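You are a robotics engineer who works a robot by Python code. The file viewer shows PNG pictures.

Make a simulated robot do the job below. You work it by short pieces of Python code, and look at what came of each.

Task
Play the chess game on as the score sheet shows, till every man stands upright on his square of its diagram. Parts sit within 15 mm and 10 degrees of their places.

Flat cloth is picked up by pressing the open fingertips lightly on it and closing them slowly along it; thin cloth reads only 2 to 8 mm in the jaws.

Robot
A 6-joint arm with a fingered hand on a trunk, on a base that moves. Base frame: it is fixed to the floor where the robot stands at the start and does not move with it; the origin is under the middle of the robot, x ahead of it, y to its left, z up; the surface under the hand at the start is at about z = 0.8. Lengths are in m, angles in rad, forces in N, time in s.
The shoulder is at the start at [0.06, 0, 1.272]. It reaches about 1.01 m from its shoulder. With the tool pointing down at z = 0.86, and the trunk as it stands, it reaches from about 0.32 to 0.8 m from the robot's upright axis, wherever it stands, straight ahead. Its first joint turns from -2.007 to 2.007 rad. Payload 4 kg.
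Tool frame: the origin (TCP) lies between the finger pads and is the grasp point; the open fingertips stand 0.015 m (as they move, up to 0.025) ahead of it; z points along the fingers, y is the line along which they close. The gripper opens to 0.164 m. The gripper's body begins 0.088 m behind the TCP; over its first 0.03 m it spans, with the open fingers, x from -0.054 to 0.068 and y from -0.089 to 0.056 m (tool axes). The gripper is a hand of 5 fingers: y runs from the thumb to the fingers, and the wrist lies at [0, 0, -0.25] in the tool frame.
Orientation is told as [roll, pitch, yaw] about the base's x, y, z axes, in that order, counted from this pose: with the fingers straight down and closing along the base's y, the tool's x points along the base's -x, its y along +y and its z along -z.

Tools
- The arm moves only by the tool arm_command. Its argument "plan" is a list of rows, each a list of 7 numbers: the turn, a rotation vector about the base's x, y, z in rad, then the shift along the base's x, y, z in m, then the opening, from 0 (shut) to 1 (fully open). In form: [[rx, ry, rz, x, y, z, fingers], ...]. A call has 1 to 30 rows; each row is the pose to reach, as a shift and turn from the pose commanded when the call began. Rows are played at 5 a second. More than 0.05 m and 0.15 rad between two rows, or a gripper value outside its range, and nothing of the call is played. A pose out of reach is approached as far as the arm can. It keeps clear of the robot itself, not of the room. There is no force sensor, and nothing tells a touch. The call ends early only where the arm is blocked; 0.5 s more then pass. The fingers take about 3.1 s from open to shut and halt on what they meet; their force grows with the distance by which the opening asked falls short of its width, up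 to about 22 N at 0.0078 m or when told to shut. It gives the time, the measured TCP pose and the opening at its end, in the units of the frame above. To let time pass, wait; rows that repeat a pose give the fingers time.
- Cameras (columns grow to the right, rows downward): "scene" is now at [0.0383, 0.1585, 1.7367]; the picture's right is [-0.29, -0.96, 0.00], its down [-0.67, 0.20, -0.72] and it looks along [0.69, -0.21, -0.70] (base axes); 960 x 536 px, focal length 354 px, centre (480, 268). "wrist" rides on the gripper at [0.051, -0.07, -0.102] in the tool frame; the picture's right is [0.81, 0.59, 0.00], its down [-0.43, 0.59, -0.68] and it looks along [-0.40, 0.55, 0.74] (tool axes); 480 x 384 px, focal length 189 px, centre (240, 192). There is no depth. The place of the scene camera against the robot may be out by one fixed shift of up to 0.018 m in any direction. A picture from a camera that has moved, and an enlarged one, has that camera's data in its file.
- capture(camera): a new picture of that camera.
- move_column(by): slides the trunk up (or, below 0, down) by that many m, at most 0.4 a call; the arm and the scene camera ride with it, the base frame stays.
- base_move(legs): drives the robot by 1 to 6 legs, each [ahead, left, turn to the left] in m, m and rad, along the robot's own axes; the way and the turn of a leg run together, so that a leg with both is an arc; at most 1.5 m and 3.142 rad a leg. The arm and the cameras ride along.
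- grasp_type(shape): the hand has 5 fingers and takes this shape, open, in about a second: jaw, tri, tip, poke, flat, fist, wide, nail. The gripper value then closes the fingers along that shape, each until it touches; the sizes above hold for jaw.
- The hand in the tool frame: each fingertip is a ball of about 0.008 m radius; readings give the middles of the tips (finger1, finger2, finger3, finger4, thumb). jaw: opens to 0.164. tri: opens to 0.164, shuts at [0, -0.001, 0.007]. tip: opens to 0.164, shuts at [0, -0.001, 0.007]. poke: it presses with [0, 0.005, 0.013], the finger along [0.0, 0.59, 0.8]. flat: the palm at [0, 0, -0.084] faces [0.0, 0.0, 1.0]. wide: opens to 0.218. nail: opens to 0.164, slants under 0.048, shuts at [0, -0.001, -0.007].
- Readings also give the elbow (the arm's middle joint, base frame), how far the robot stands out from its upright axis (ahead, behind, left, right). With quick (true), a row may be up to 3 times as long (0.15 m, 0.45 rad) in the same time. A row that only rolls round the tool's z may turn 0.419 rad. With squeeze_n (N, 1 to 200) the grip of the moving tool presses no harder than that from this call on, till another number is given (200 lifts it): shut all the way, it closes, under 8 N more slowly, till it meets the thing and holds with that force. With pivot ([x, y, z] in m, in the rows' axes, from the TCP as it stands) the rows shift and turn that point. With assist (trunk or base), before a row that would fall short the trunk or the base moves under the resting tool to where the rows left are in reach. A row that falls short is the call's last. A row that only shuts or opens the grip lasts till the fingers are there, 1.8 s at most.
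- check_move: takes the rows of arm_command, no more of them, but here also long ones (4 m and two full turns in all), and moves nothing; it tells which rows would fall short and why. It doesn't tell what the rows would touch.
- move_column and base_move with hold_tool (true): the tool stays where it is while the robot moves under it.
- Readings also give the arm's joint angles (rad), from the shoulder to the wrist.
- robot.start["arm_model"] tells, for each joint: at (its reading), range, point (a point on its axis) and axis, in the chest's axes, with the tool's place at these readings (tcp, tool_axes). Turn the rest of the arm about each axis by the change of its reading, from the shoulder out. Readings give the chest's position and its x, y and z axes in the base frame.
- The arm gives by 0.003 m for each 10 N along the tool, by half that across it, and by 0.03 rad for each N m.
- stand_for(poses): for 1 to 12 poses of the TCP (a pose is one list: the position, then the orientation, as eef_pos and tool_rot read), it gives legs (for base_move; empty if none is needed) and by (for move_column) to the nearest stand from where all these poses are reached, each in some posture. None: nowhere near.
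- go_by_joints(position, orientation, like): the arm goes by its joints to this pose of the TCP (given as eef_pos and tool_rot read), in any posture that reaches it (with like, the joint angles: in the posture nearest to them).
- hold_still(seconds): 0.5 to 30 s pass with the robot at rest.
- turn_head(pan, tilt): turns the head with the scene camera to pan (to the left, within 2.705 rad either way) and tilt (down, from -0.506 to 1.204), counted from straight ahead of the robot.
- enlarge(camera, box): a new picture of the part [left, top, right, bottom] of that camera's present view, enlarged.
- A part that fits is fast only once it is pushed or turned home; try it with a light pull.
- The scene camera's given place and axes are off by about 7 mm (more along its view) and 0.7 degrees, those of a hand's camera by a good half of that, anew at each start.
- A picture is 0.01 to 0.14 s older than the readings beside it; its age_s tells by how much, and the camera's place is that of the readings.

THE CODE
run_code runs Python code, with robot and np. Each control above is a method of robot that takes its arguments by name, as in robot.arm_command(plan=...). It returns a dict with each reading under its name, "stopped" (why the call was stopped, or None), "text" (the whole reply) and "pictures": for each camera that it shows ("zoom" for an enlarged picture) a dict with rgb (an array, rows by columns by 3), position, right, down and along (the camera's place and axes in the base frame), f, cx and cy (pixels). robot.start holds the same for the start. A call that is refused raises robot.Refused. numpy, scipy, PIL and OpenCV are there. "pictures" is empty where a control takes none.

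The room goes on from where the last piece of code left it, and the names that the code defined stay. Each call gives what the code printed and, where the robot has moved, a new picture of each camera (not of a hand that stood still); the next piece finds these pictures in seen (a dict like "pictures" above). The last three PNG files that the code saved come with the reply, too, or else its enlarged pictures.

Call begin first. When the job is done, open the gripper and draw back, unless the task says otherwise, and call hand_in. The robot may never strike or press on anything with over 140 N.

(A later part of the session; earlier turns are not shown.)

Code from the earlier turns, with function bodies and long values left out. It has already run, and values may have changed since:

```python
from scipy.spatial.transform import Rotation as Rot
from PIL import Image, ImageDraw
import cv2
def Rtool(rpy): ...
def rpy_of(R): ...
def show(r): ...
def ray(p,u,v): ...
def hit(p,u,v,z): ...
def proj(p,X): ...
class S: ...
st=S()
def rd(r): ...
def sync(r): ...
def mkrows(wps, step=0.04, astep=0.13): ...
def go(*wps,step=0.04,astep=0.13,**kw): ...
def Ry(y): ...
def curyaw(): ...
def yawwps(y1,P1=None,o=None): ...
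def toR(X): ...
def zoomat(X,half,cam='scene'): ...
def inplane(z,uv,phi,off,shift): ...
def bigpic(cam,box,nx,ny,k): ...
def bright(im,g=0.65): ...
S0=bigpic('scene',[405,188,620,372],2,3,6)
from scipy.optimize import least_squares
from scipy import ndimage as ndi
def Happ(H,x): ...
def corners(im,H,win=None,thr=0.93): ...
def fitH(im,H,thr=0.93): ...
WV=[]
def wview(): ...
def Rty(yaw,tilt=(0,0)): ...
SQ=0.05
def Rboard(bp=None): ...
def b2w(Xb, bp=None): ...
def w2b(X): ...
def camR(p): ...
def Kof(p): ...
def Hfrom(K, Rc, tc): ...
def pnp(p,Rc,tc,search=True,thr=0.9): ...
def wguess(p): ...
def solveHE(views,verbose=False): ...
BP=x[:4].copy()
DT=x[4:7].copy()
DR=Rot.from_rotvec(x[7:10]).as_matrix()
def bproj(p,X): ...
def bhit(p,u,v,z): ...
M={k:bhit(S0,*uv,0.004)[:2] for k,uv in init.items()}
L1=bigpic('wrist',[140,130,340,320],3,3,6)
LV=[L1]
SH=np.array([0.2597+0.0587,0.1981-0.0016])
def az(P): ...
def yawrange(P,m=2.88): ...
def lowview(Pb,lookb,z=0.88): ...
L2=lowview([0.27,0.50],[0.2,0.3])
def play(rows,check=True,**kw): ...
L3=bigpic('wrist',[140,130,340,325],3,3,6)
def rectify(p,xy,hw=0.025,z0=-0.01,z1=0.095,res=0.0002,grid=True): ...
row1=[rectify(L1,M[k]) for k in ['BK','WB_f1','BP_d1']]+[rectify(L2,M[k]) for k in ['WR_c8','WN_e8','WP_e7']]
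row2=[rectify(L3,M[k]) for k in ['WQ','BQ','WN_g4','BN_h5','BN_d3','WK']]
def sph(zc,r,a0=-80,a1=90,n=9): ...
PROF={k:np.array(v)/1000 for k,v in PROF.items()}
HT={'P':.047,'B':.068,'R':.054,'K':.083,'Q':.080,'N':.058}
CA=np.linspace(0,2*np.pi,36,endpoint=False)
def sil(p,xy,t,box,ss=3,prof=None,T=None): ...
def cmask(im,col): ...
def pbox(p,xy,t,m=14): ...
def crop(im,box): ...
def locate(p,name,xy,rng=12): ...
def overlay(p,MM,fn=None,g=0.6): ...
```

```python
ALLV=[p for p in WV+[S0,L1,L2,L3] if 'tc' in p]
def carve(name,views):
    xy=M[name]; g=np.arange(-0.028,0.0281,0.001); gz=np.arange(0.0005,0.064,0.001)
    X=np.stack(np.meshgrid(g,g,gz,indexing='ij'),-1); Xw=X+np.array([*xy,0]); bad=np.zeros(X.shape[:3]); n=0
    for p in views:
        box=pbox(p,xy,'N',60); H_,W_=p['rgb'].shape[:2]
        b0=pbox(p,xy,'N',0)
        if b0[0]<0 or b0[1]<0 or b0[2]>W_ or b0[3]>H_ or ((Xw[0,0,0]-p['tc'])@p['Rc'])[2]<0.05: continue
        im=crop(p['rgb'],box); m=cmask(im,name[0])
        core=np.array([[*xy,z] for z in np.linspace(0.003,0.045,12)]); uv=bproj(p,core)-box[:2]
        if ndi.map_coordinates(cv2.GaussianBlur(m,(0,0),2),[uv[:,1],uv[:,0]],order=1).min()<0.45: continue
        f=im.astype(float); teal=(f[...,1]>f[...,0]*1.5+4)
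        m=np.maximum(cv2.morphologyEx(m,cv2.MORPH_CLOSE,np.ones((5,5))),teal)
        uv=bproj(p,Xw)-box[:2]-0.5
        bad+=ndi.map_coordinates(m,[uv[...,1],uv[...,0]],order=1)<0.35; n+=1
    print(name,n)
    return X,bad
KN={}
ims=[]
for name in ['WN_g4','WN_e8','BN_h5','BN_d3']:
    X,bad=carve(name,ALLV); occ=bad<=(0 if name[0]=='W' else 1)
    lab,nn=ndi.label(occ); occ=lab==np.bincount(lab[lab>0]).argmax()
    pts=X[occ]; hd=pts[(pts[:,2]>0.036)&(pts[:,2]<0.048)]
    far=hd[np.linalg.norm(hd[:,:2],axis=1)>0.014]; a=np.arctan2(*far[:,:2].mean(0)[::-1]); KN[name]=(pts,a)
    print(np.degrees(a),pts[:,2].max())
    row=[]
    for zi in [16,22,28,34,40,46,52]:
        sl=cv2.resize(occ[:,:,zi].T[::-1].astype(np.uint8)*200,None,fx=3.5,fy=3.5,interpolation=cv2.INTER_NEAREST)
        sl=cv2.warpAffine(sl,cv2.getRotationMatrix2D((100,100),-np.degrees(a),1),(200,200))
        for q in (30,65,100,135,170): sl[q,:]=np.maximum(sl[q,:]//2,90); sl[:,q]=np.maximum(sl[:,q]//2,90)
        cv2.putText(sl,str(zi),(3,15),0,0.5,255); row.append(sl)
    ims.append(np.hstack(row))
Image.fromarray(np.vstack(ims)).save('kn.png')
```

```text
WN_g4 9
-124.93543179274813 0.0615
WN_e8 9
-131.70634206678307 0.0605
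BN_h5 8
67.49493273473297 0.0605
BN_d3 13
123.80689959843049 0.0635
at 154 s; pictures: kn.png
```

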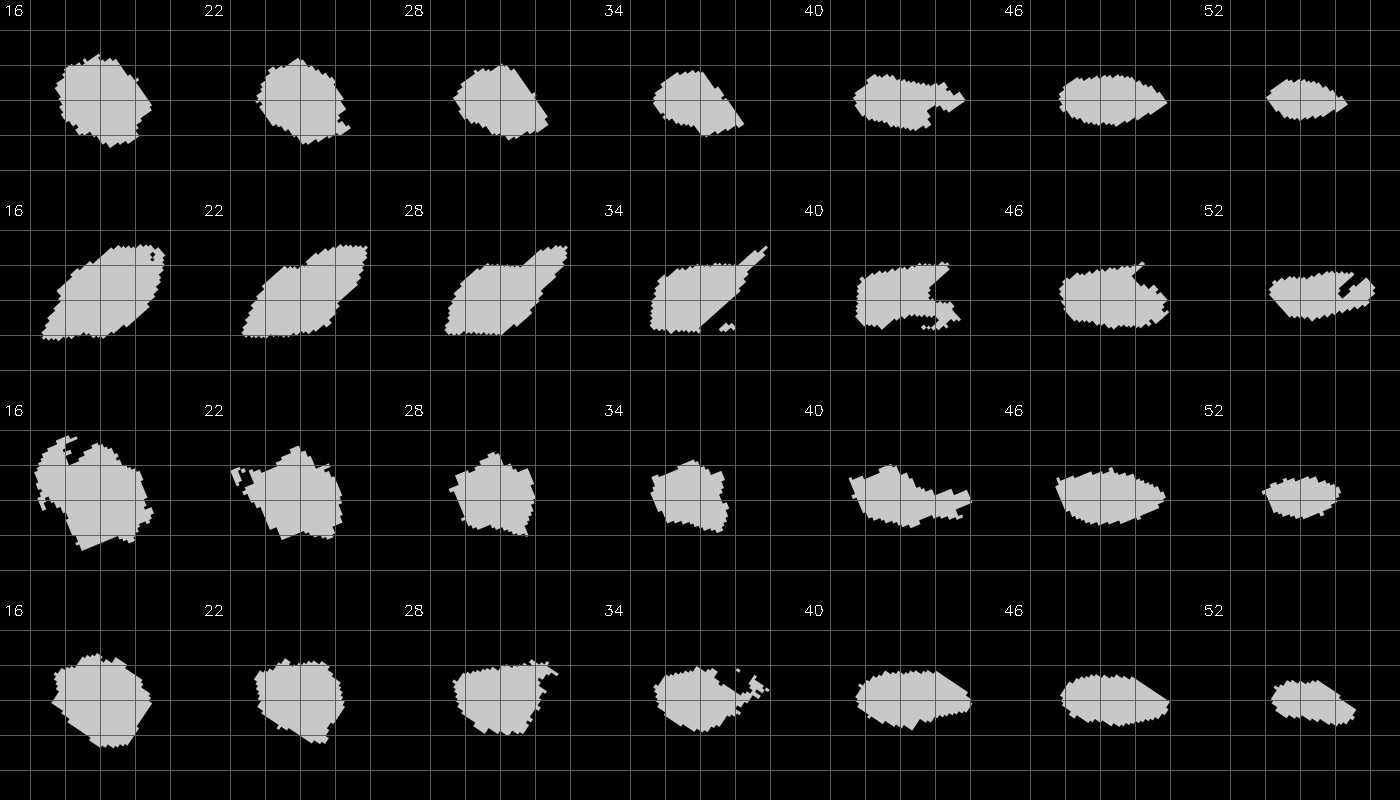

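```python
YAW={k:v[1] for k,v in KN.items()}
# 2D distance fields
SDF={}
gr=np.arange(0,0.15,0.0005); gz=np.arange(0,0.2,0.0005)
for t in 'PBRKQ':
    pr=PROF[t].copy()
    if t=='K': pr[-2:,1]=0.005
    if t=='Q': pr[np.argmin(abs(pr[:,0]-0.070)),1]=0.0135
    rad=np.interp(gz,pr[:,0],pr[:,1],right=-1)
    SDF[t]=ndi.distance_transform_edt(~(gr[:,None]<=rad[None,:]))*0.0005
NS=np.array([(0,-14.7,14.7,14.7),(7,-14.7,14.7,14.7),(13,-11,11,11),(22,-12.5,11,10),(28,-13,9.5,9),(34,-13,8,8),(36,-13,19,7.5),(40,-13,20,7),(46,-12,18,6.5),(52,-10,12,5),(58,-4,4,3)])/1000
g3=np.arange(-0.07,0.0701,0.001); z3=np.arange(0,0.13,0.001)
xa,xb,hw=[np.interp(z3,NS[:,0],NS[:,i]) for i in (1,2,3)]
occ=(((g3[:,None,None]-(xa+xb)/2)/((xb-xa)/2))**2+(g3[None,:,None]/hw)**2<=1)&(z3<=0.058)
SDFN=ndi.distance_transform_edt(~occ)*0.001
def pdist(X,name,xy,yaw=0):
    d=X[...,:2]-xy
    if name[1]!='N':
        return ndi.map_coordinates(SDF[name[1]],[np.linalg.norm(d,axis=-1)/0.0005,X[...,2]/0.0005],order=1,mode='nearest')
    c_,s_=np.cos(yaw),np.sin(yaw); a=d[...,0]*c_+d[...,1]*s_; b=-d[...,0]*s_+d[...,1]*c_
    return ndi.map_coordinates(SDFN,[(a+0.07)/0.001,(b+0.07)/0.001,X[...,2]/0.001],order=1,mode='nearest')
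FA=np.radians([-18,54,126,198,270])
def finger(rt):  # (r, height above tip centres, radius)
    B=np.array([0.045,0.095])
    if rt is None:
        T=np.array([0.116,0.014]); pts=[B+(T-B)*q for q in np.linspace(0,1,16)]; return np.c_[pts,np.full(16,0.0115)]
    T=np.array([rt,0]); D=T+[0.0147,0.0163]; v=D-B; L=np.linalg.norm(v); a=(0.048**2-0.034**2+L*L)/(2*L); h=np.sqrt(max(0,0.048**2-a*a))
    n=np.array([-v[1],v[0]])/L; n=n if n[0]>0 else -n; Pp=B+v/L*a+n*h
    pts=[T+(D-T)*q for q in (0,0.33,0.66)]+[D+(Pp-D)*q for q in (0,0.25,0.5,0.75)]+[Pp+(B-Pp)*q for q in (0,0.25,0.5,0.75,1)]
    return np.c_[pts,[0.0095,0.0105,0.0105,0.0105,0.0105,0.0105,0.011,0.0125,0.011,0.011,0.011,0.011]]
DEG=np.arange(0,360,2)
def fclear(xy,zt,rt,obs,ups=(0,0.008,0.016,0.025,0.035,0.05)):
    # clearance of one finger for each board direction
    F=finger(rt); a=np.radians(DEG)
    X=np.zeros((len(a),len(ups),len(F),3)); X[...,0]=xy[0]+np.cos(a)[:,None,None]*F[:,0]; X[...,1]=xy[1]+np.sin(a)[:,None,None]*F[:,0]; X[...,2]=zt+F[:,1]+np.array(ups)[:,None]
    cl=np.full(len(a),0.03)
    for nm,(q,yw) in obs.items():
        if np.linalg.norm(q-xy)<(0.17 if rt is None else 0.11): cl=np.minimum(cl,(pdist(X,nm,q,yw)-F[:,2]).min((1,2)))
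    return cl
# thumb direction th (board frame, deg): the fingers lie at th+72k; spread ones at th+-72
def hclear(xy,zt,rts,obs):
    a=np.min([fclear(xy,zt,rt,obs) for rt in rts],0); sp=fclear(xy,zt,None,obs)
    ro=lambda c_,k:np.roll(c_,-36*k)
    core=np.min([ro(a,0),ro(a,2),ro(a,3)],0)
    return {'jaw':np.min([core,ro(a,1),ro(a,4)],0),'tri':np.min([core,ro(sp,1),ro(sp,4)],0)}
GZ={'P':0.0385,'B':0.049,'R':0.048,'K':0.062,'Q':0.063,'N':0.030}
RO={'P':0.021,'B':0.023,'R':0.026,'K':0.027,'Q':0.028,'N':0.027}
RC={'P':0.015,'B':0.017,'R':0.0195,'K':0.016,'Q':0.016,'N':0.018}
def sqc(s): return np.array([ord(s[0])-97+0.5,int(s[1])-0.5])*SQ
def obsof(MM,YY,skip): return {k:(v,YY.get(k,0)) for k,v in MM.items() if k!=skip}
def evalplan(plan,verbose=True):
    MM=dict(M); YY=dict(YAW); worst=[]
    for nm,tg in plan:
        t=nm[1]; q=sqc(tg) if isinstance(tg,str) else np.array(tg)*SQ
        ob=obsof(MM,YY,nm); a=hclear(MM[nm],GZ[t],(RO[t],RC[t]),ob); b=hclear(q,GZ[t],(RO[t],RC[t]),ob)
        gap=min(np.linalg.norm(q-v[0])-PROF[t][1,1]-PROF[k[1]][1,1] for k,v in ob.items())
        o={}
        for sh in a:
            if t=='N':
                i=int(round((np.degrees(YY[nm])+180)/2)); idx=[(i+36*k+d)%180 for k in range(5) for d in (-3,0,3)]
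                fy=np.pi/2 if nm[0]=='W' else -np.pi/2; j=int(round((np.degrees(fy)+180)/2))
                v=max((min(a[sh][x],b[sh][(x-i+j)%180]),a[sh][x],b[sh][(x-i+j)%180]) for x in idx); o[sh]=(v[1],v[2],b[sh].max())
            else: o[sh]=(a[sh].max(),b[sh].max())
        if t=='N': YY[nm]=fy
        MM[nm]=q; worst.append(min(gap,max(min(v[:2]) for v in o.values())))
        if verbose: print(nm,tg,'gap %.0f'%(gap*1000),{k:(np.array(v)*1000).round(1).tolist() for k,v in o.items()})
    return worst
PLAN=[('WP_e7','e4'),('BN_d3','f6'),('WP_c5','d3'),('BN_h5','c6'),('WB_e6','e3'),('BP_h8','d6'),('WN_e8','c3'),('BB_b4','e7'),('WQ','d2'),('BK','g8'),('BR_b8','f8'),('WK','c1'),('BP_d1',(7.3,1.9)),('WR_c8','d1'),('BB_a6','e6'),('WN_g4',(7.5,5.0)),('WP_b1','g4'),('BP_g6','a6'),('WP_b7','h4'),('BP_d1','b5'),('BQ',(1.5,6.5)),('WN_g4','e2'),('BQ','d7')]
evalplan(PLAN);
```

```text
WP_e7 e4 gap 23 {'jaw': [8.3, 11.9], 'tri': [15.0, 21.2]}
BN_d3 f6 gap 13 {'jaw': [6.2, -6.2, -1.9], 'tri': [6.2, 3.2, 6.7]}
WP_c5 d3 gap 24 {'jaw': [13.3, 6.6], 'tri': [13.3, 18.8]}
BN_h5 c6 gap 19 {'jaw': [23.8, -7.5, 9.5], 'tri': [21.8, 8.3, 11.7]}
WB_e6 e3 gap 22 {'jaw': [22.6, 8.2], 'tri': [22.6, 10.9]}
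BP_h8 d6 gap 22 {'jaw': [17.3, 10.9], 'tri': [28.2, 11.7]}
WN_e8 c3 gap 22 {'jaw': [17.5, -11.0, 2.2], 'tri': [-1.1, 0.2, 5.4]}
BB_b4 e7 gap 20 {'jaw': [3.1, 16.3], 'tri': [16.1, 20.9]}
WQ d2 gap 21 {'jaw': [17.3, 16.9], 'tri': [21.4, 19.4]}
BK g8 gap 19 {'jaw': [13.7, 21.4], 'tri': [18.9, 30.0]}
BR_b8 f8 gap 19 {'jaw': [19.6, 7.1], 'tri': [18.5, 18.0]}
WK c1 gap 19 {'jaw': [30.0, 15.9], 'tri': [30.0, 23.4]}
BP_d1 (7.3, 1.9) gap 44 {'jaw': [9.1, 24.6], 'tri': [12.4, 28.1]}
WR_c8 d1 gap 19 {'jaw': [27.6, -0.3], 'tri': [24.8, 5.6]}
BB_a6 e6 gap 21 {'jaw': [23.7, 8.5], 'tri': [30.0, 9.8]}
WN_g4 (7.5, 5.0) gap 35 {'jaw': [13.5, 16.4, 20.4], 'tri': [11.6, 21.7, 24.5]}
WP_b1 g4 gap 46 {'jaw': [15.0, 30.0], 'tri': [20.3, 19.9]}
BP_g6 a6 gap 22 {'jaw': [1.8, 13.0], 'tri': [11.6, 26.2]}
WP_b7 h4 gap 24 {'jaw': [13.0, 14.9], 'tri': [27.4, 22.1]}
BP_d1 b5 gap 43 {'jaw': [25.6, 22.3], 'tri': [30.0, 20.6]}
BQ (1.5, 6.5) gap 22 {'jaw': [12.0, 22.8], 'tri': [19.2, 27.3]}
WN_g4 e2 gap 20 {'jaw': [16.4, -4.0, 0.5], 'tri': [16.4, 4.7, 4.8]}
BQ d7 gap 20 {'jaw': [22.8, 15.1], 'tri': [27.3, 20.0]}
at 154 s; pictures: none, as the robot has not moved
```

```python
CAMR=Rot.from_matrix([p['R'].T@camR(p) for p in WV]).mean().as_matrix(); print(CAMR.T.round(3))
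al=np.array([-0.398,0.548,0.7364]); ri=np.array([0.809,0.5878,0]); al/=np.linalg.norm(al); CAMR=np.c_[ri,np.cross(al,ri),al]; U,_,Vt=np.linalg.svd(CAMR); CAMR=U@Vt; print(CAMR.T.round(3))
CAMT=np.array([0.0509,-0.0701,-0.1022])
RCT=CAMR@DR; TCT=CAMT+CAMR@DT; print(TCT)
def fuse(p,Rc0,tc0,sp=0.0015,sr=0.0015):
    K=Kof(p); Rc,tc=Rc0,tc0; C=np.zeros((0,4))
    for it in range(2):
        C=corners(p['rgb'],Hfrom(K,Rc,tc),thr=0.9)
        if len(C)==0: break
        def res(x):
            e=(Happ(Hfrom(K,Rot.from_rotvec(x[:3]).as_matrix()@Rc0,tc0+x[3:]),C[:,:2])-C[:,2:]).ravel()/0.35
            return np.r_[e,x[:3]/sr,x[3:]/sp]
        so=least_squares(res,np.zeros(6),loss='soft_l1',f_scale=2,x_scale=0.001)
        Rc=Rot.from_rotvec(so.x[:3]).as_matrix()@Rc0; tc=tc0+so.x[3:]; p['rms']=np.sqrt(np.mean(so.fun[:-6]**2))*0.35
    p['Rc'],p['tc'],p['C']=Rc,tc,C
    return p
def wlook():
    p=bigpic('wrist',[80,0,400,290],2,2,3); fuse(p,*wguess(p))
    p['Rt']=p['Rc']@RCT.T; p['Tt']=p['tc']-p['Rt']@TCT; p['tips']=np.array(st.r['fingertips']); st.w=p
    return p
def oof(rt): return (rt-0.008)/0.082
TIPZ=0.006
def yaw_of(th): return np.radians(th)+BP[3]+np.pi/2
def pickyaw(cl,xy,allowed=None,cap=0.016):
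    Pw=b2w([*xy,0]); lo,hi=yawrange(Pw); best=None; cy=curyaw()
    cl=np.min([np.roll(cl,k) for k in (-1,0,1)],0)
    for i,th in enumerate(DEG):
        if allowed is not None and i not in allowed: continue
        y=(yaw_of(th)-lo)%(2*np.pi)+lo
        if y>hi: continue
        cam=xy+0.06*np.array([np.cos(np.radians(th-36)),np.sin(np.radians(th-36))])
        out=np.maximum(0,np.abs(cam-0.2)-0.13).sum()
        sc=min(cl[i],cap)+0.05*cl[i]-0.0002*abs(y-cy)-0.03*out
        if best is None or sc>best[0]: best=(sc,y,th,cl[i])
    return best[1:]
def servo(Tb,yaw,n=3,tol=0.0006,lab=''):
    # bring the true TCP to Tb (board frame), tool upright
    for it in range(n+1):
        p=wlook(); e=Tb-p['Tt']; er=Rot.from_matrix(Ry(yaw)@(Rboard()@p['Rt']).T).as_rotvec()
        print(lab,'corners',len(p['C']),'rms %.2f'%p.get('rms',0),'err mm',(e*1000).round(1),'rot',er.round(3))
        if np.linalg.norm(e)>0.008: raise RuntimeError('large servo error')
        if (np.abs(e).max()<tol and np.abs(er).max()<0.012) or it==n or len(p['C'])<2: break
        R_=Rot.from_rotvec(er*(np.abs(er).max()>0.006)).as_matrix()@st.R
        go((st.P+Rboard()@e,R_,None),(None,None,None),check=False)
    return p
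def drawtips(p,im):
    T=p['Tt']+p['tips']@p['Rt'].T
    for X in T:
        z_=((X-p['tc'])@p['Rc'])[2]
        if z_>0.02: cv2.circle(im,tuple(int(q) for q in bproj(p,X)),int(0.008*p['f']/z_),(255,0,255),1)
    return im
def wshow(p,fn,MM=None):
    MM=M if MM is None else MM
    MM={k:v for k,v in MM.items() if ((np.array([v[0],v[1],0.04])-p['tc'])@p['Rc'])[2]>0.06}
    im=drawtips(p,overlay(p,MM)); Image.fromarray(im[::-1,::-1]).save(fn)
ZT=0.115
def approach(name,xy,zt,yaw,o):
    t=name[1]; hov=HT[t]+0.016+TIPZ
    top=b2w([*xy,max(ZT+zt+TIPZ,0.15)])
    if st.P[2]<top[2]-0.03: go(([st.P[0],st.P[1],top[2]],None,None))
    go(*yawwps(yaw,top,o))
    go((b2w([*xy,hov]),None,None,0.02),(None,None,None))
    return servo(np.array([*xy,hov]),yaw,lab='hover')
r=robot.grasp_type(shape='tri'); st.o=1; st.r=r
name='WP_e7'; t='P'
cl=hclear(M[name],GZ[t],(RO[t],RC[t]),obsof(M,YAW,name))['tri']
yaw,th,c_=pickyaw(cl,M[name]); print(yaw,th,c_)
p=approach(name,M[name],GZ[t],yaw,oof(RO[t])); print(st.r['fingertips'])
print((locate(p,name,M[name],20)[0]-M[name])*1000)
wshow(p,'w.png')
```

```text
[[ 0.809  0.588 -0.001]
 [-0.433  0.595 -0.677]
 [-0.398  0.548  0.736]]
[[ 0.809  0.588 -0.   ]
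 [-0.433  0.595 -0.677]
 [-0.398  0.548  0.736]]
[ 0.05474666 -0.07177172 -0.10276371]
-1.9928739446599977 324 0.013983511438619242
hover corners 7 rms 0.20 err mm [-1.6 -0.1  0.6] rot [ 0.001  0.005 -0.   ]
hover corners 7 rms 0.20 err mm [-0.   0.3 -0.5] rot [ 0.001  0.003 -0.   ]
[[0.1113, -0.0361, -0.0091], [0.0123, 0.0171, 0.006], [-0.0117, 0.0164, 0.006], [-0.1134, -0.0365, -0.0116], [0.0002, -0.021, 0.0059]]
[ 0.15857665 -0.11301254]
at 161 s; pictures: scene, wrist, w.png
```

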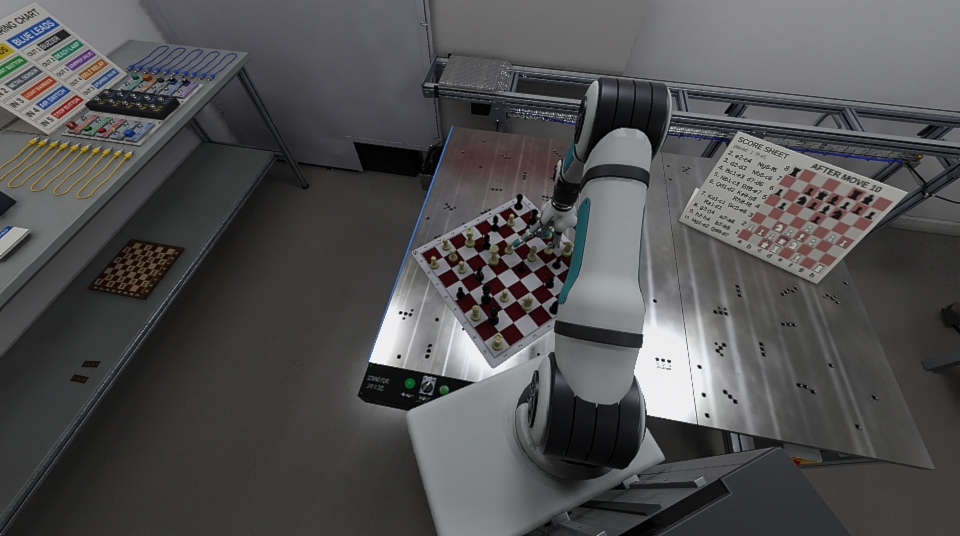

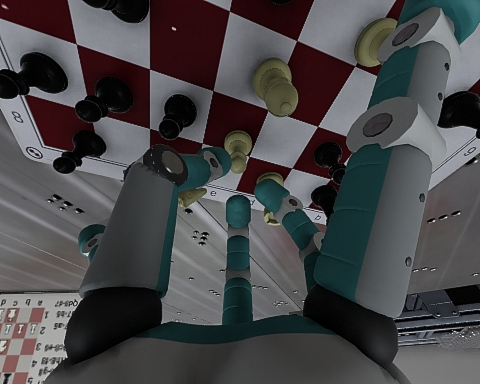

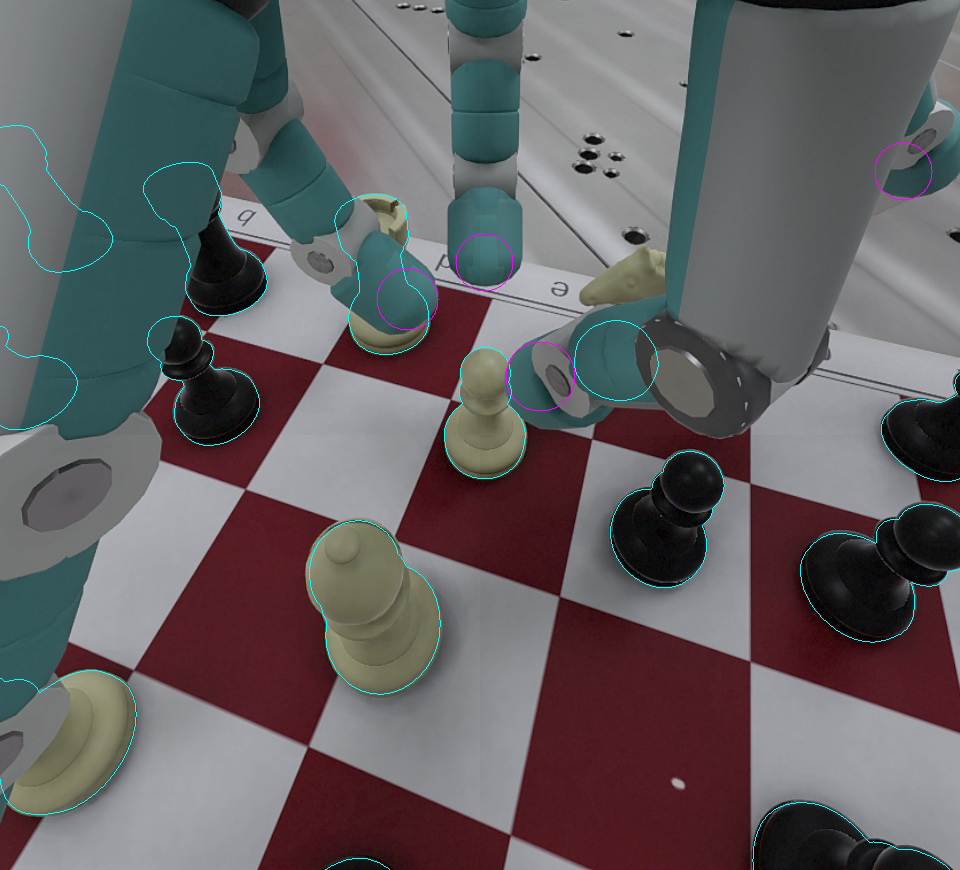

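```python
def descend(dz,step=0.006):
    go((st.P-[0,0,dz],None,None,step),(None,None,None),check=False)
def close(sq=4):
    r=None
    for i in range(4):
        w0=st.r['grip_width']
        r=go((None,None,0.0),(None,None,0.0),(None,None,0.0),check=False,squeeze_n=sq)
        if i>0 and abs(r['grip_width']-w0)<0.0008: break
    T=np.array(r['fingertips'])[[1,2,4]]
    print('closed t',r['time_s'],'width',r['grip_width'],'radii',(np.linalg.norm(T[:,:2],axis=1)*1000).round(1),'z',(T[:,2]*1000).round(1))
    return r
descend(HT[t]+0.016-GZ[t])
p=servo(np.array([*M[name],GZ[t]+TIPZ]),yaw,n=1,lab='grip'); wshow(p,'w1.png')
close()
p=wlook(); print((locate(p,name,M[name],20)[0]-M[name])*1000, p['Tt']); wshow(p,'w2.png')
```

```text
grip corners 7 rms 0.22 err mm [ 0.   0.1 -0.7] rot [ 0.001  0.004 -0.   ]
grip corners 7 rms 0.22 err mm [0.  0.1 0.4] rot [ 0.001  0.005 -0.001]
closed t 166.0 width 0.0111 radii [13.5 13.5 13. ] z [6.5 7.6 6. ]
[-0.42849062  0.02225001] [0.21615903 0.33831688 0.04416118]
at 166 s; pictures: scene, wrist, w1.png, w2.png
```

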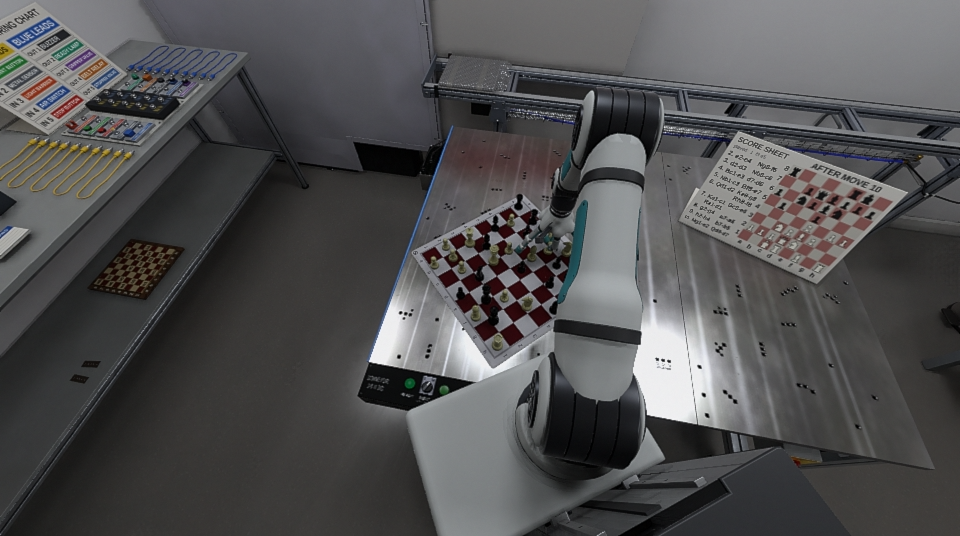

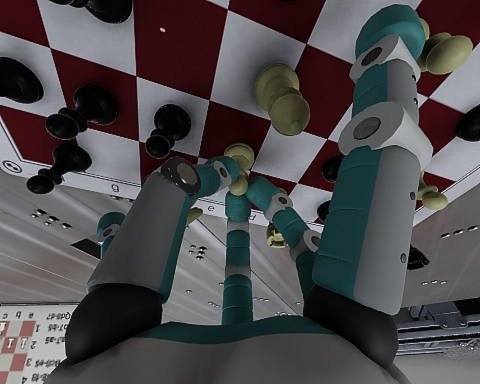

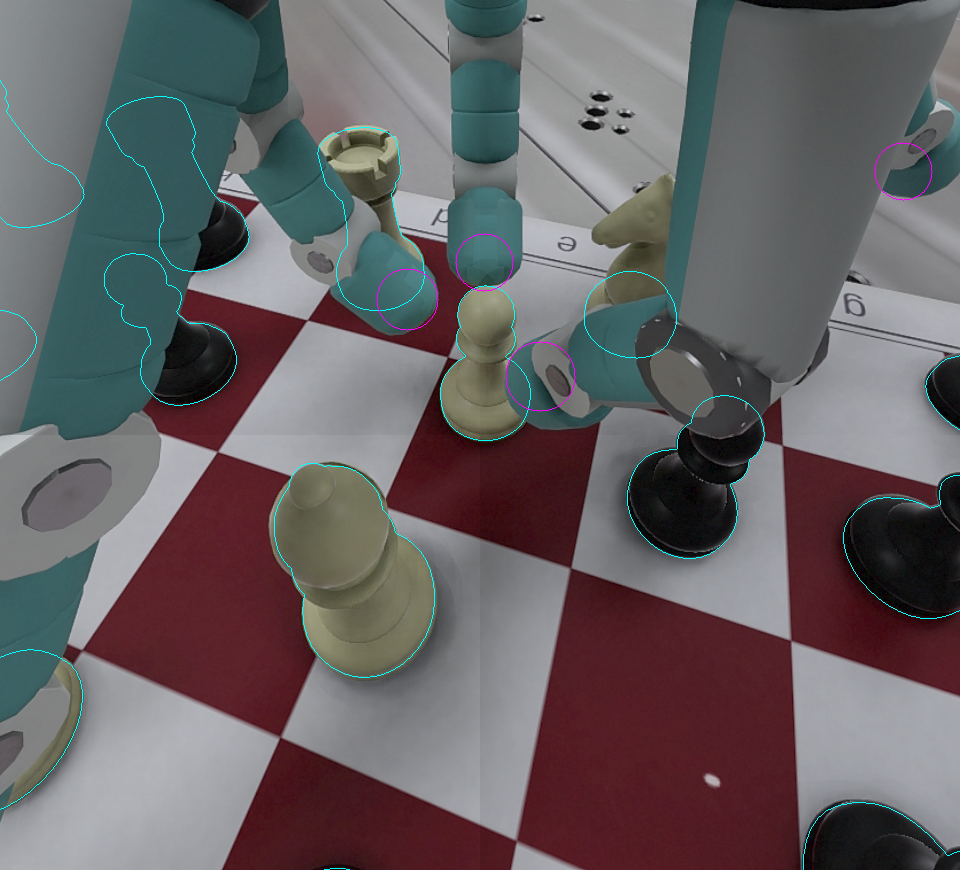

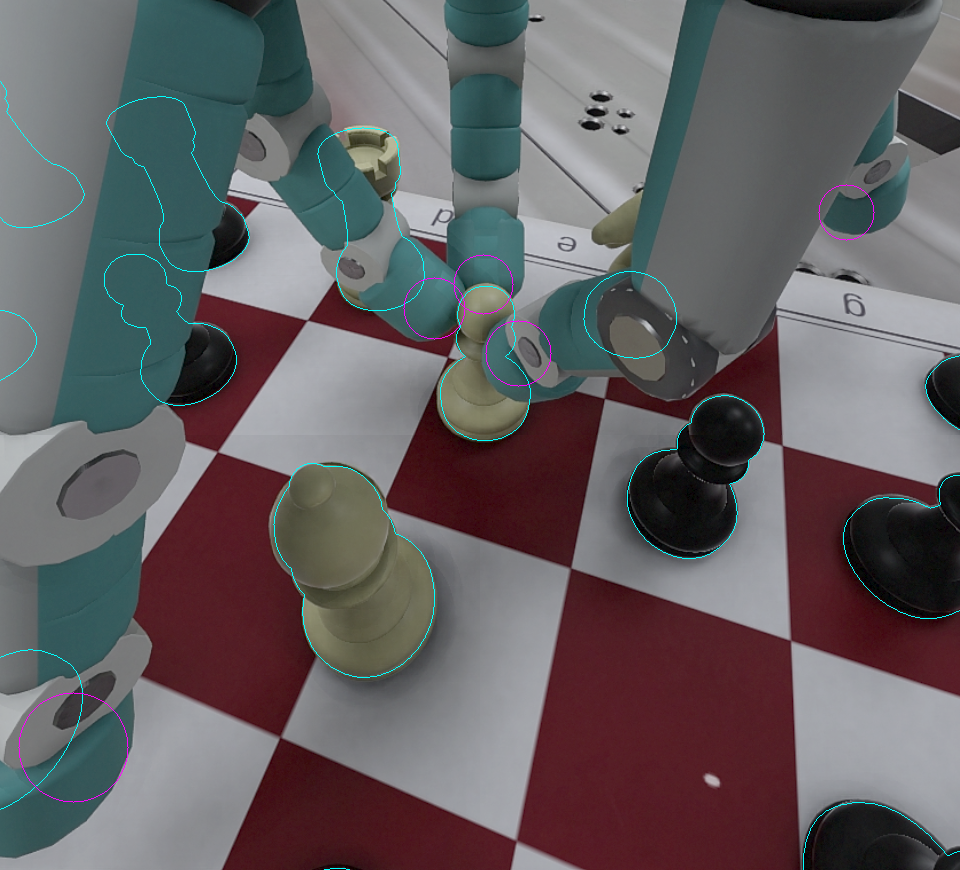

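```python
print(st.r['fingertips'])
st.held=dict(name=name,off=p['Rt'].T@(np.array([*M[name],0])-p['Tt']),Rrel=p['Rt'].T,zt=GZ[t])
def lift():
    go((st.P+[0,0,0.012],None,None,0.004),(st.P+[0,0,0.04],None,None,0.012),(st.P+[0,0,ZT],None,None,0.025),(None,None,None),check=False)
def heldshow(fn):
    p=wlook(); h=st.held; t=h['name'][1]
    im=drawtips(p,bright(p['rgb'],0.6).copy())
    X=p['Tt']+p['Rt']@h['off']; T=p['Rt']@h['Rrel']
    box=np.array([280,300,680,700]); s_=sil(p,X,t,box,T=T)
    cs,_=cv2.findContours((s_>0.5).astype(np.uint8),cv2.RETR_EXTERNAL,cv2.CHAIN_APPROX_NONE)
    cv2.drawContours(im,[c_+box[:2] for c_ in cs],-1,(0,255,255),1)
    im=im[300:700,280:680][::-1,::-1]
    if fn: Image.fromarray(cv2.resize(im,None,fx=1.5,fy=1.5)).save(fn)
    return im
lift(); print(st.r['grip_width'],st.r['fingertips']); heldshow('h.png');
```

```text
[[0.0975, -0.0322, 0.001], [0.008, 0.0109, 0.0065], [-0.0076, 0.0112, 0.0076], [-0.1012, -0.0327, -0.0007], [0.0, -0.013, 0.006]]
0.011 [[0.0975, -0.0322, 0.001], [0.0072, 0.0099, 0.0059], [-0.0078, 0.0102, 0.0059], [-0.1012, -0.0327, -0.0007], [0.0, -0.013, 0.006]]
at 168 s; pictures: scene, wrist, h.png
```

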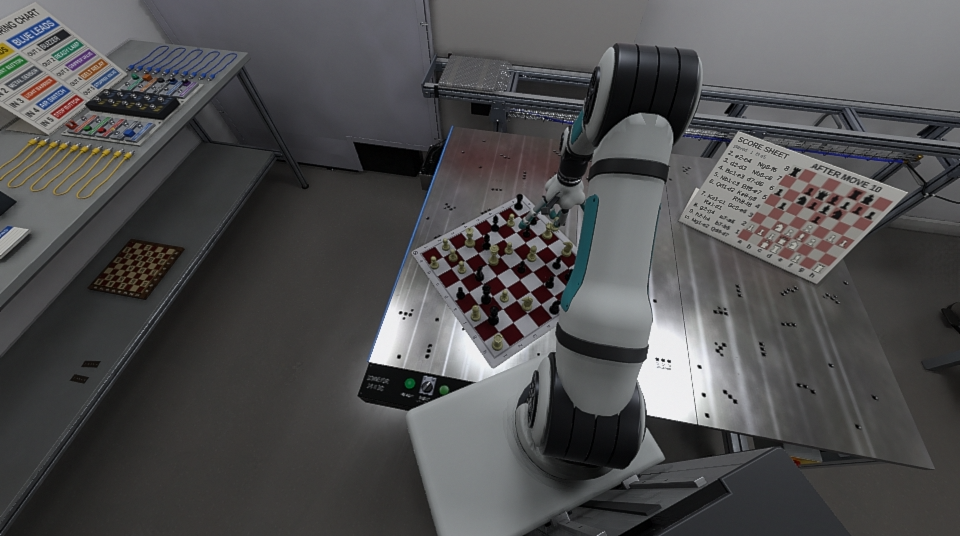

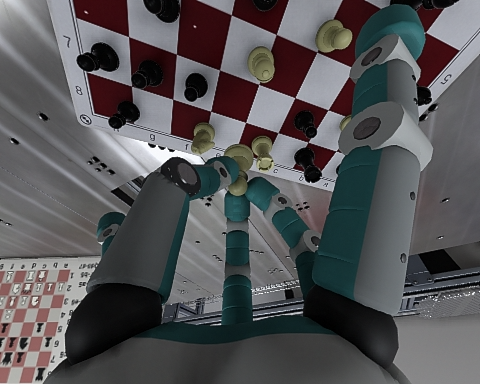

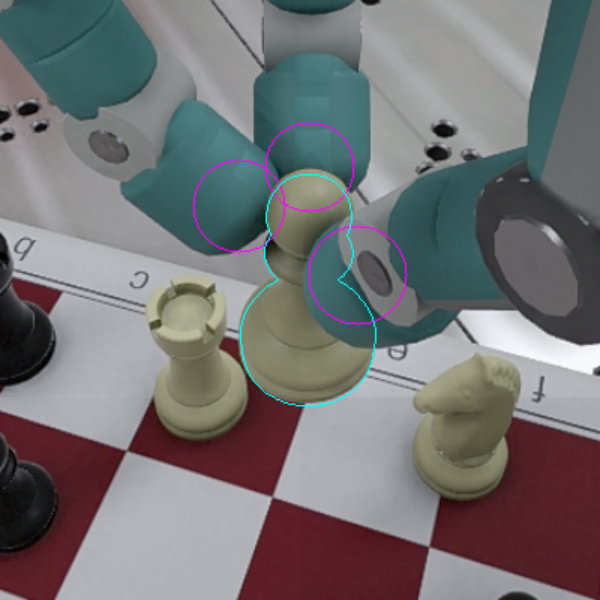

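```python
_finger=finger
def finger(rt):
    if rt is None:
        B=np.array([0.045,0.095]); pts=[B+(np.array(T)-B)*q for T in ([0.119,0.016],[0.109,0.009],[0.099,0.003]) for q in np.linspace(0.2,1,11)]
        return np.c_[pts,np.full(len(pts),0.011)]
    return _finger(rt)
def down_to(xy,yaw,h0=0.02):
    h=st.held; Rb_=Rboard().T@Ry(yaw)
    Tb=np.array([*xy,0])-Rb_@h['off']
    go(*yawwps(yaw,b2w(Tb+[0,0,ZT])),step=0.03,astep=0.11)
    go((b2w(Tb+[0,0,0.07]),None,None,0.02),(b2w(Tb+[0,0,h0]),None,None,0.012),(None,None,None))
    p=servo(Tb+[0,0,h0],yaw,lab='over',n=2)
    return Tb,p
def setdown(Tb,p,gap=0.0002):
    dz=p['Tt'][2]-Tb[2]-gap
    go((st.P-[0,0,dz-0.005],None,None,0.005),(st.P-[0,0,dz],None,None,0.0017),(None,None,None),check=False)
    p=wlook(); print('down',((p['Tt']-Tb)*1000).round(1),st.r['grip_width']); return p
def release(t):
    w=st.r['grip_width']; o=oof(RO[t])
    r=go((None,None,o),(None,None,o),check=False); print('open',r['grip_width'])
def retreat():
    go((st.P+[0,0,0.03],None,None,0.008),(st.P+[0,0,0.09],None,None,0.025),(None,None,None),check=False)
q=sqc('e4')
cl=hclear(q,GZ[t],(RO[t],RC[t]),obsof(M,YAW,name))['tri']
yaw,th,c_=pickyaw(cl,q); print(yaw,th,c_)
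Tb,p=down_to(q,yaw); heldshow('h.png')
p=setdown(Tb,p); M[name]=q; wshow(p,'w1.png')
```

```text
-4.296708557292511 192 0.006230452149703365
over corners 10 rms 0.21 err mm [-1.8  1.5 -0.3] rot [ 0.007 -0.008 -0.004]
over corners 10 rms 0.20 err mm [ 0.8 -0.4 -0.4] rot [-0.004  0.006  0.005]
over corners 10 rms 0.19 err mm [0.1 0.7 0.4] rot [-0.004  0.005  0.004]
down [0.5 0.4 0.5] 0.0106
at 178 s; pictures: scene, wrist, h.png, w1.png
```

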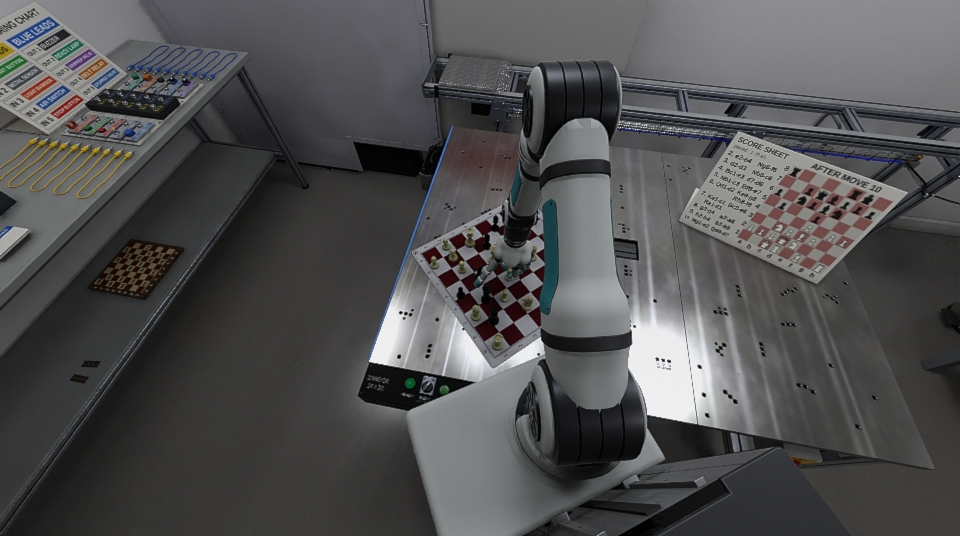

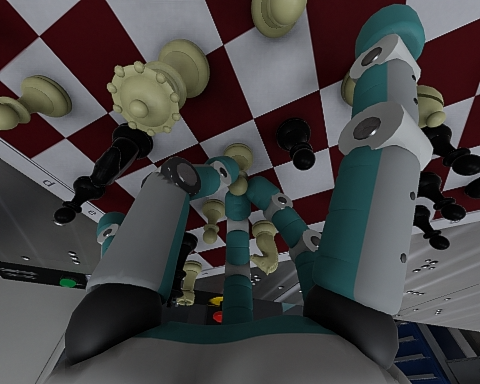

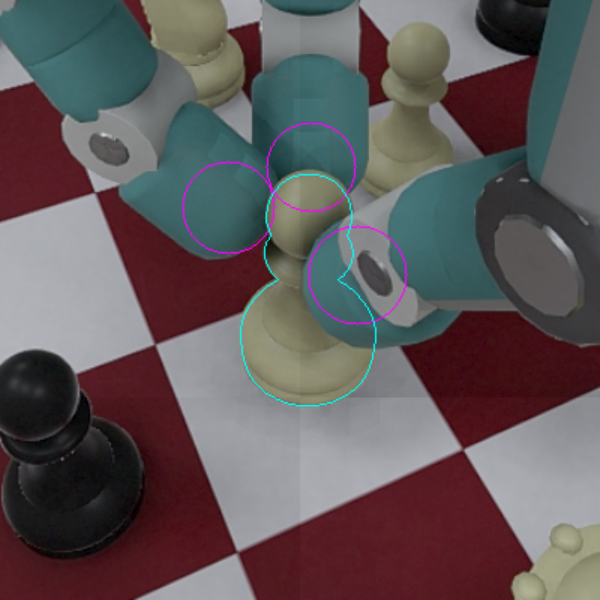

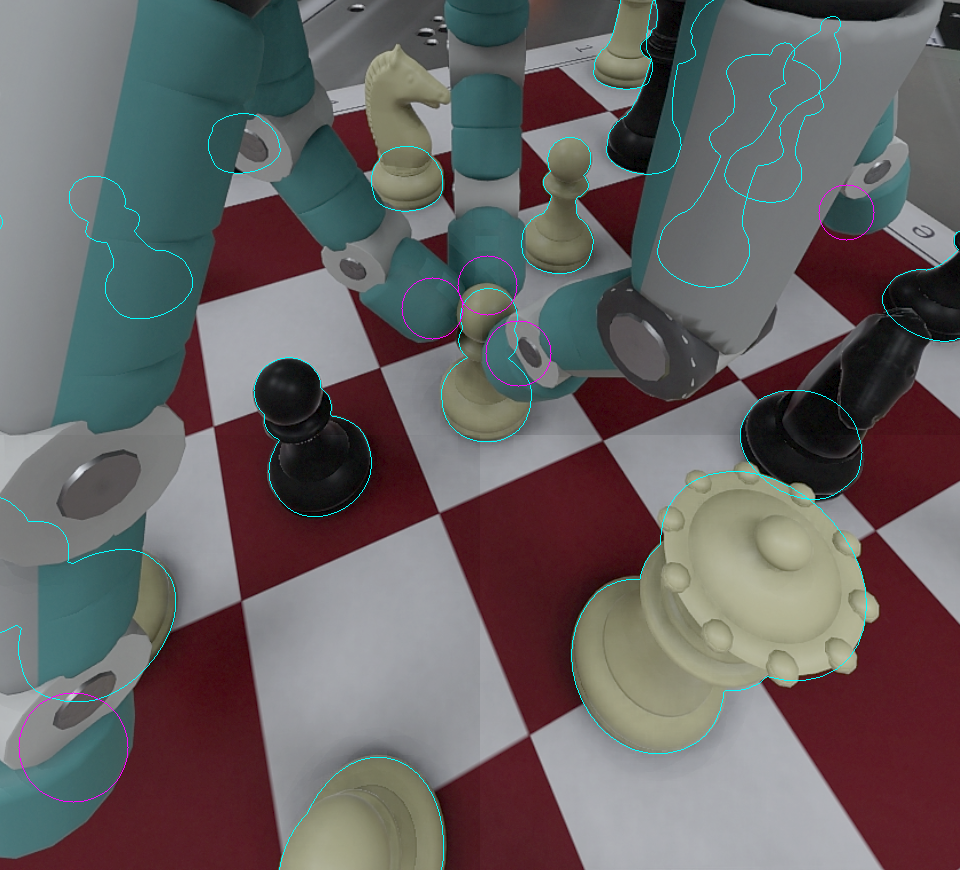

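```python
release(t); retreat()
def survey(fn='ov.png',upd=True):
    if st.P[2]<0.93: go(([st.P[0],st.P[1],0.97],None,None))
    Ps=np.array([0.58,-0.2,1.05]); lo,hi=yawrange(Ps)
    go(*yawwps(np.clip(curyaw(),lo+0.1,hi-0.1),Ps),(None,None,None))
    p=bigpic('scene',[405,182,620,372],2,3,6); pnp(p,S0['Rc'],S0['tc'],search=False); st.s=p
    msg=[]
    for k in M:
        xy,sc=locate(p,k,M[k]); d=(xy-M[k])*1000
        if np.linalg.norm(d)>0.7 or sc<0.5: msg.append('%s %s sc %.2f'%(k,d.round(1),sc))
        if upd and np.linalg.norm(d)>0.7 and sc>0.5: M[k]=xy
    print('survey',len(p['C']),round(p['rms'],2),msg)
    overlay(p,M,fn); return p
survey();
```

```text
open 0.025
survey 35 0.29 ['WP_e7 [-0.3  0.9] sc 0.97']
at 184 s; pictures: scene, wrist, ov.png
```

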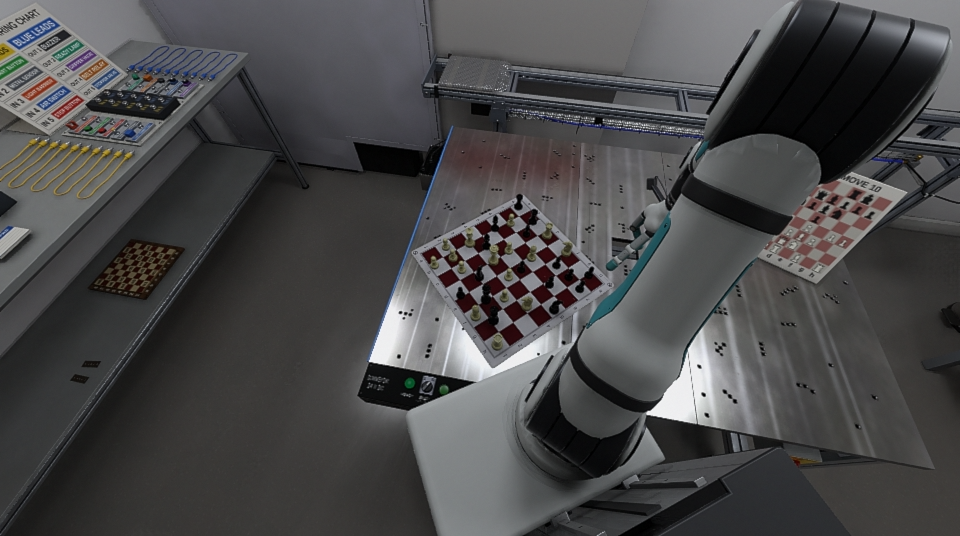

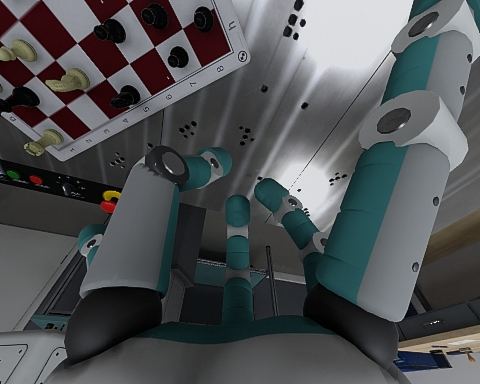

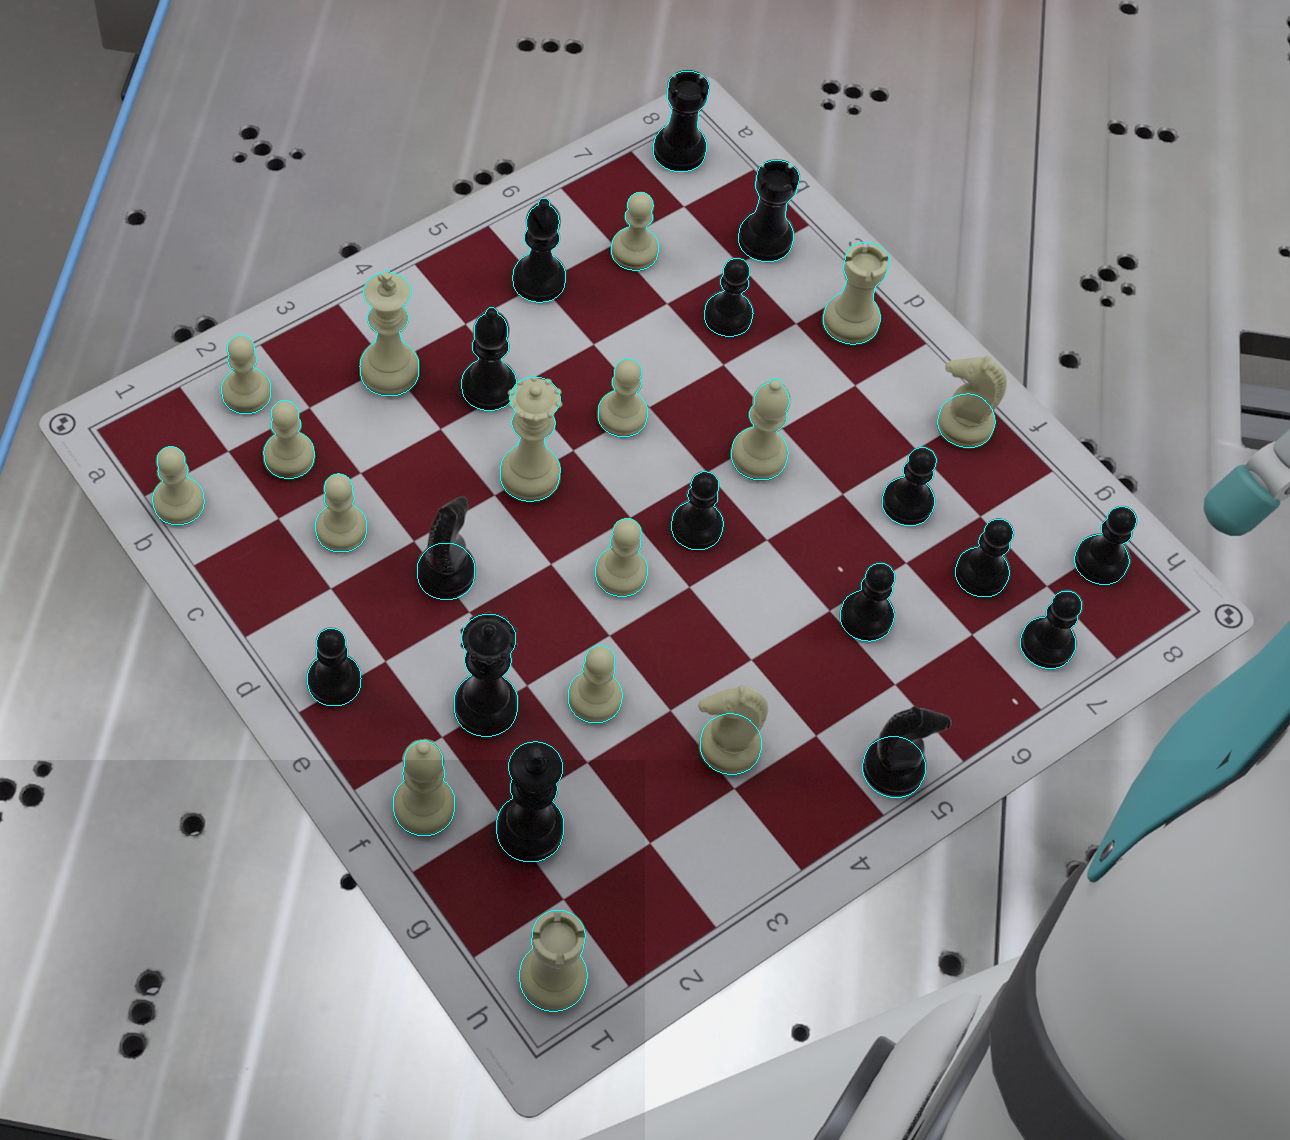

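```python
pw=st.w
print(np.degrees(np.arctan2(*(M['WN_g4']-pw['tc'][:2])[::-1])),np.degrees(YAW['WN_g4']))
Image.fromarray(np.hstack([rectify(pw,M['WN_g4'],res=0.0001,z1=0.07),rectify(L1,M['BN_d3'],res=0.0001,z1=0.07),rectify(L1,M['BN_h5'],res=0.0001,z1=0.07)])).save('prof.png')
def knightopts(name,q,zt,ro,rc,cx=0.0,rel=(90,270),fy=None,MM=None,YY=None):
    MM=M if MM is None else MM; YY=YAW if YY is None else YY
    ob=obsof(MM,YY,name); y=YY[name]
    a=hclear(MM[name]+cx*np.array([np.cos(y),np.sin(y)]),zt,(ro,rc),ob)['tri']
    fy=(90 if name[0]=='W' else 270) if fy is None else fy
    b=hclear(q+cx*np.array([np.cos(np.radians(fy)),np.sin(np.radians(fy))]),zt,(ro,rc),ob)['tri']
    for rl in rel:
        i=int(round((np.degrees(y)+rl)/2))%180; j=int((fy+rl)/2)%180
        print(name,'z',zt,'rel',rl,'pick',[round(a[(i+d)%180]*1000) for d in (-6,-3,0,3,6)],'place',[round(b[(j+d)%180]*1000) for d in range(-15,16,3)])
knightopts('BN_d3',sqc('f6'),0.045,0.023,0.015,0.002)
knightopts('BN_d3',sqc('f6'),0.030,0.027,0.018,-0.002,rel=(180,108,252))
```

```text
-15.873110278330245 -124.93543179274813
BN_d3 z 0.045 rel 90 pick [-7, -11, -4, 3, -7] place [1, -1, -1, -1, 0, 1, -5, -5, 3, -5, -11]
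BN_d3 z 0.045 rel 270 pick [1, -5, -10, -10, -11] place [3, 5, 2, -5, -11, -9, -3, -1, -1, -1, 0]
BN_d3 z 0.03 rel 180 pick [-3, -11, -11, -2, 1] place [5, 4, 0, -4, -7, -9, -11, -10, -7, -10, -10]
BN_d3 z 0.03 rel 108 pick [0, -6, -10, -3, -5] place [-10, -6, -2, -7, -9, 0, -9, -11, -11, -10, -11]
BN_d3 z 0.03 rel 252 pick [0, 7, 5, -3, -11] place [-10, -6, -2, 1, 1, 1, -10, -11, -11, -10, -10]
at 184 s; pictures: prof.png
```

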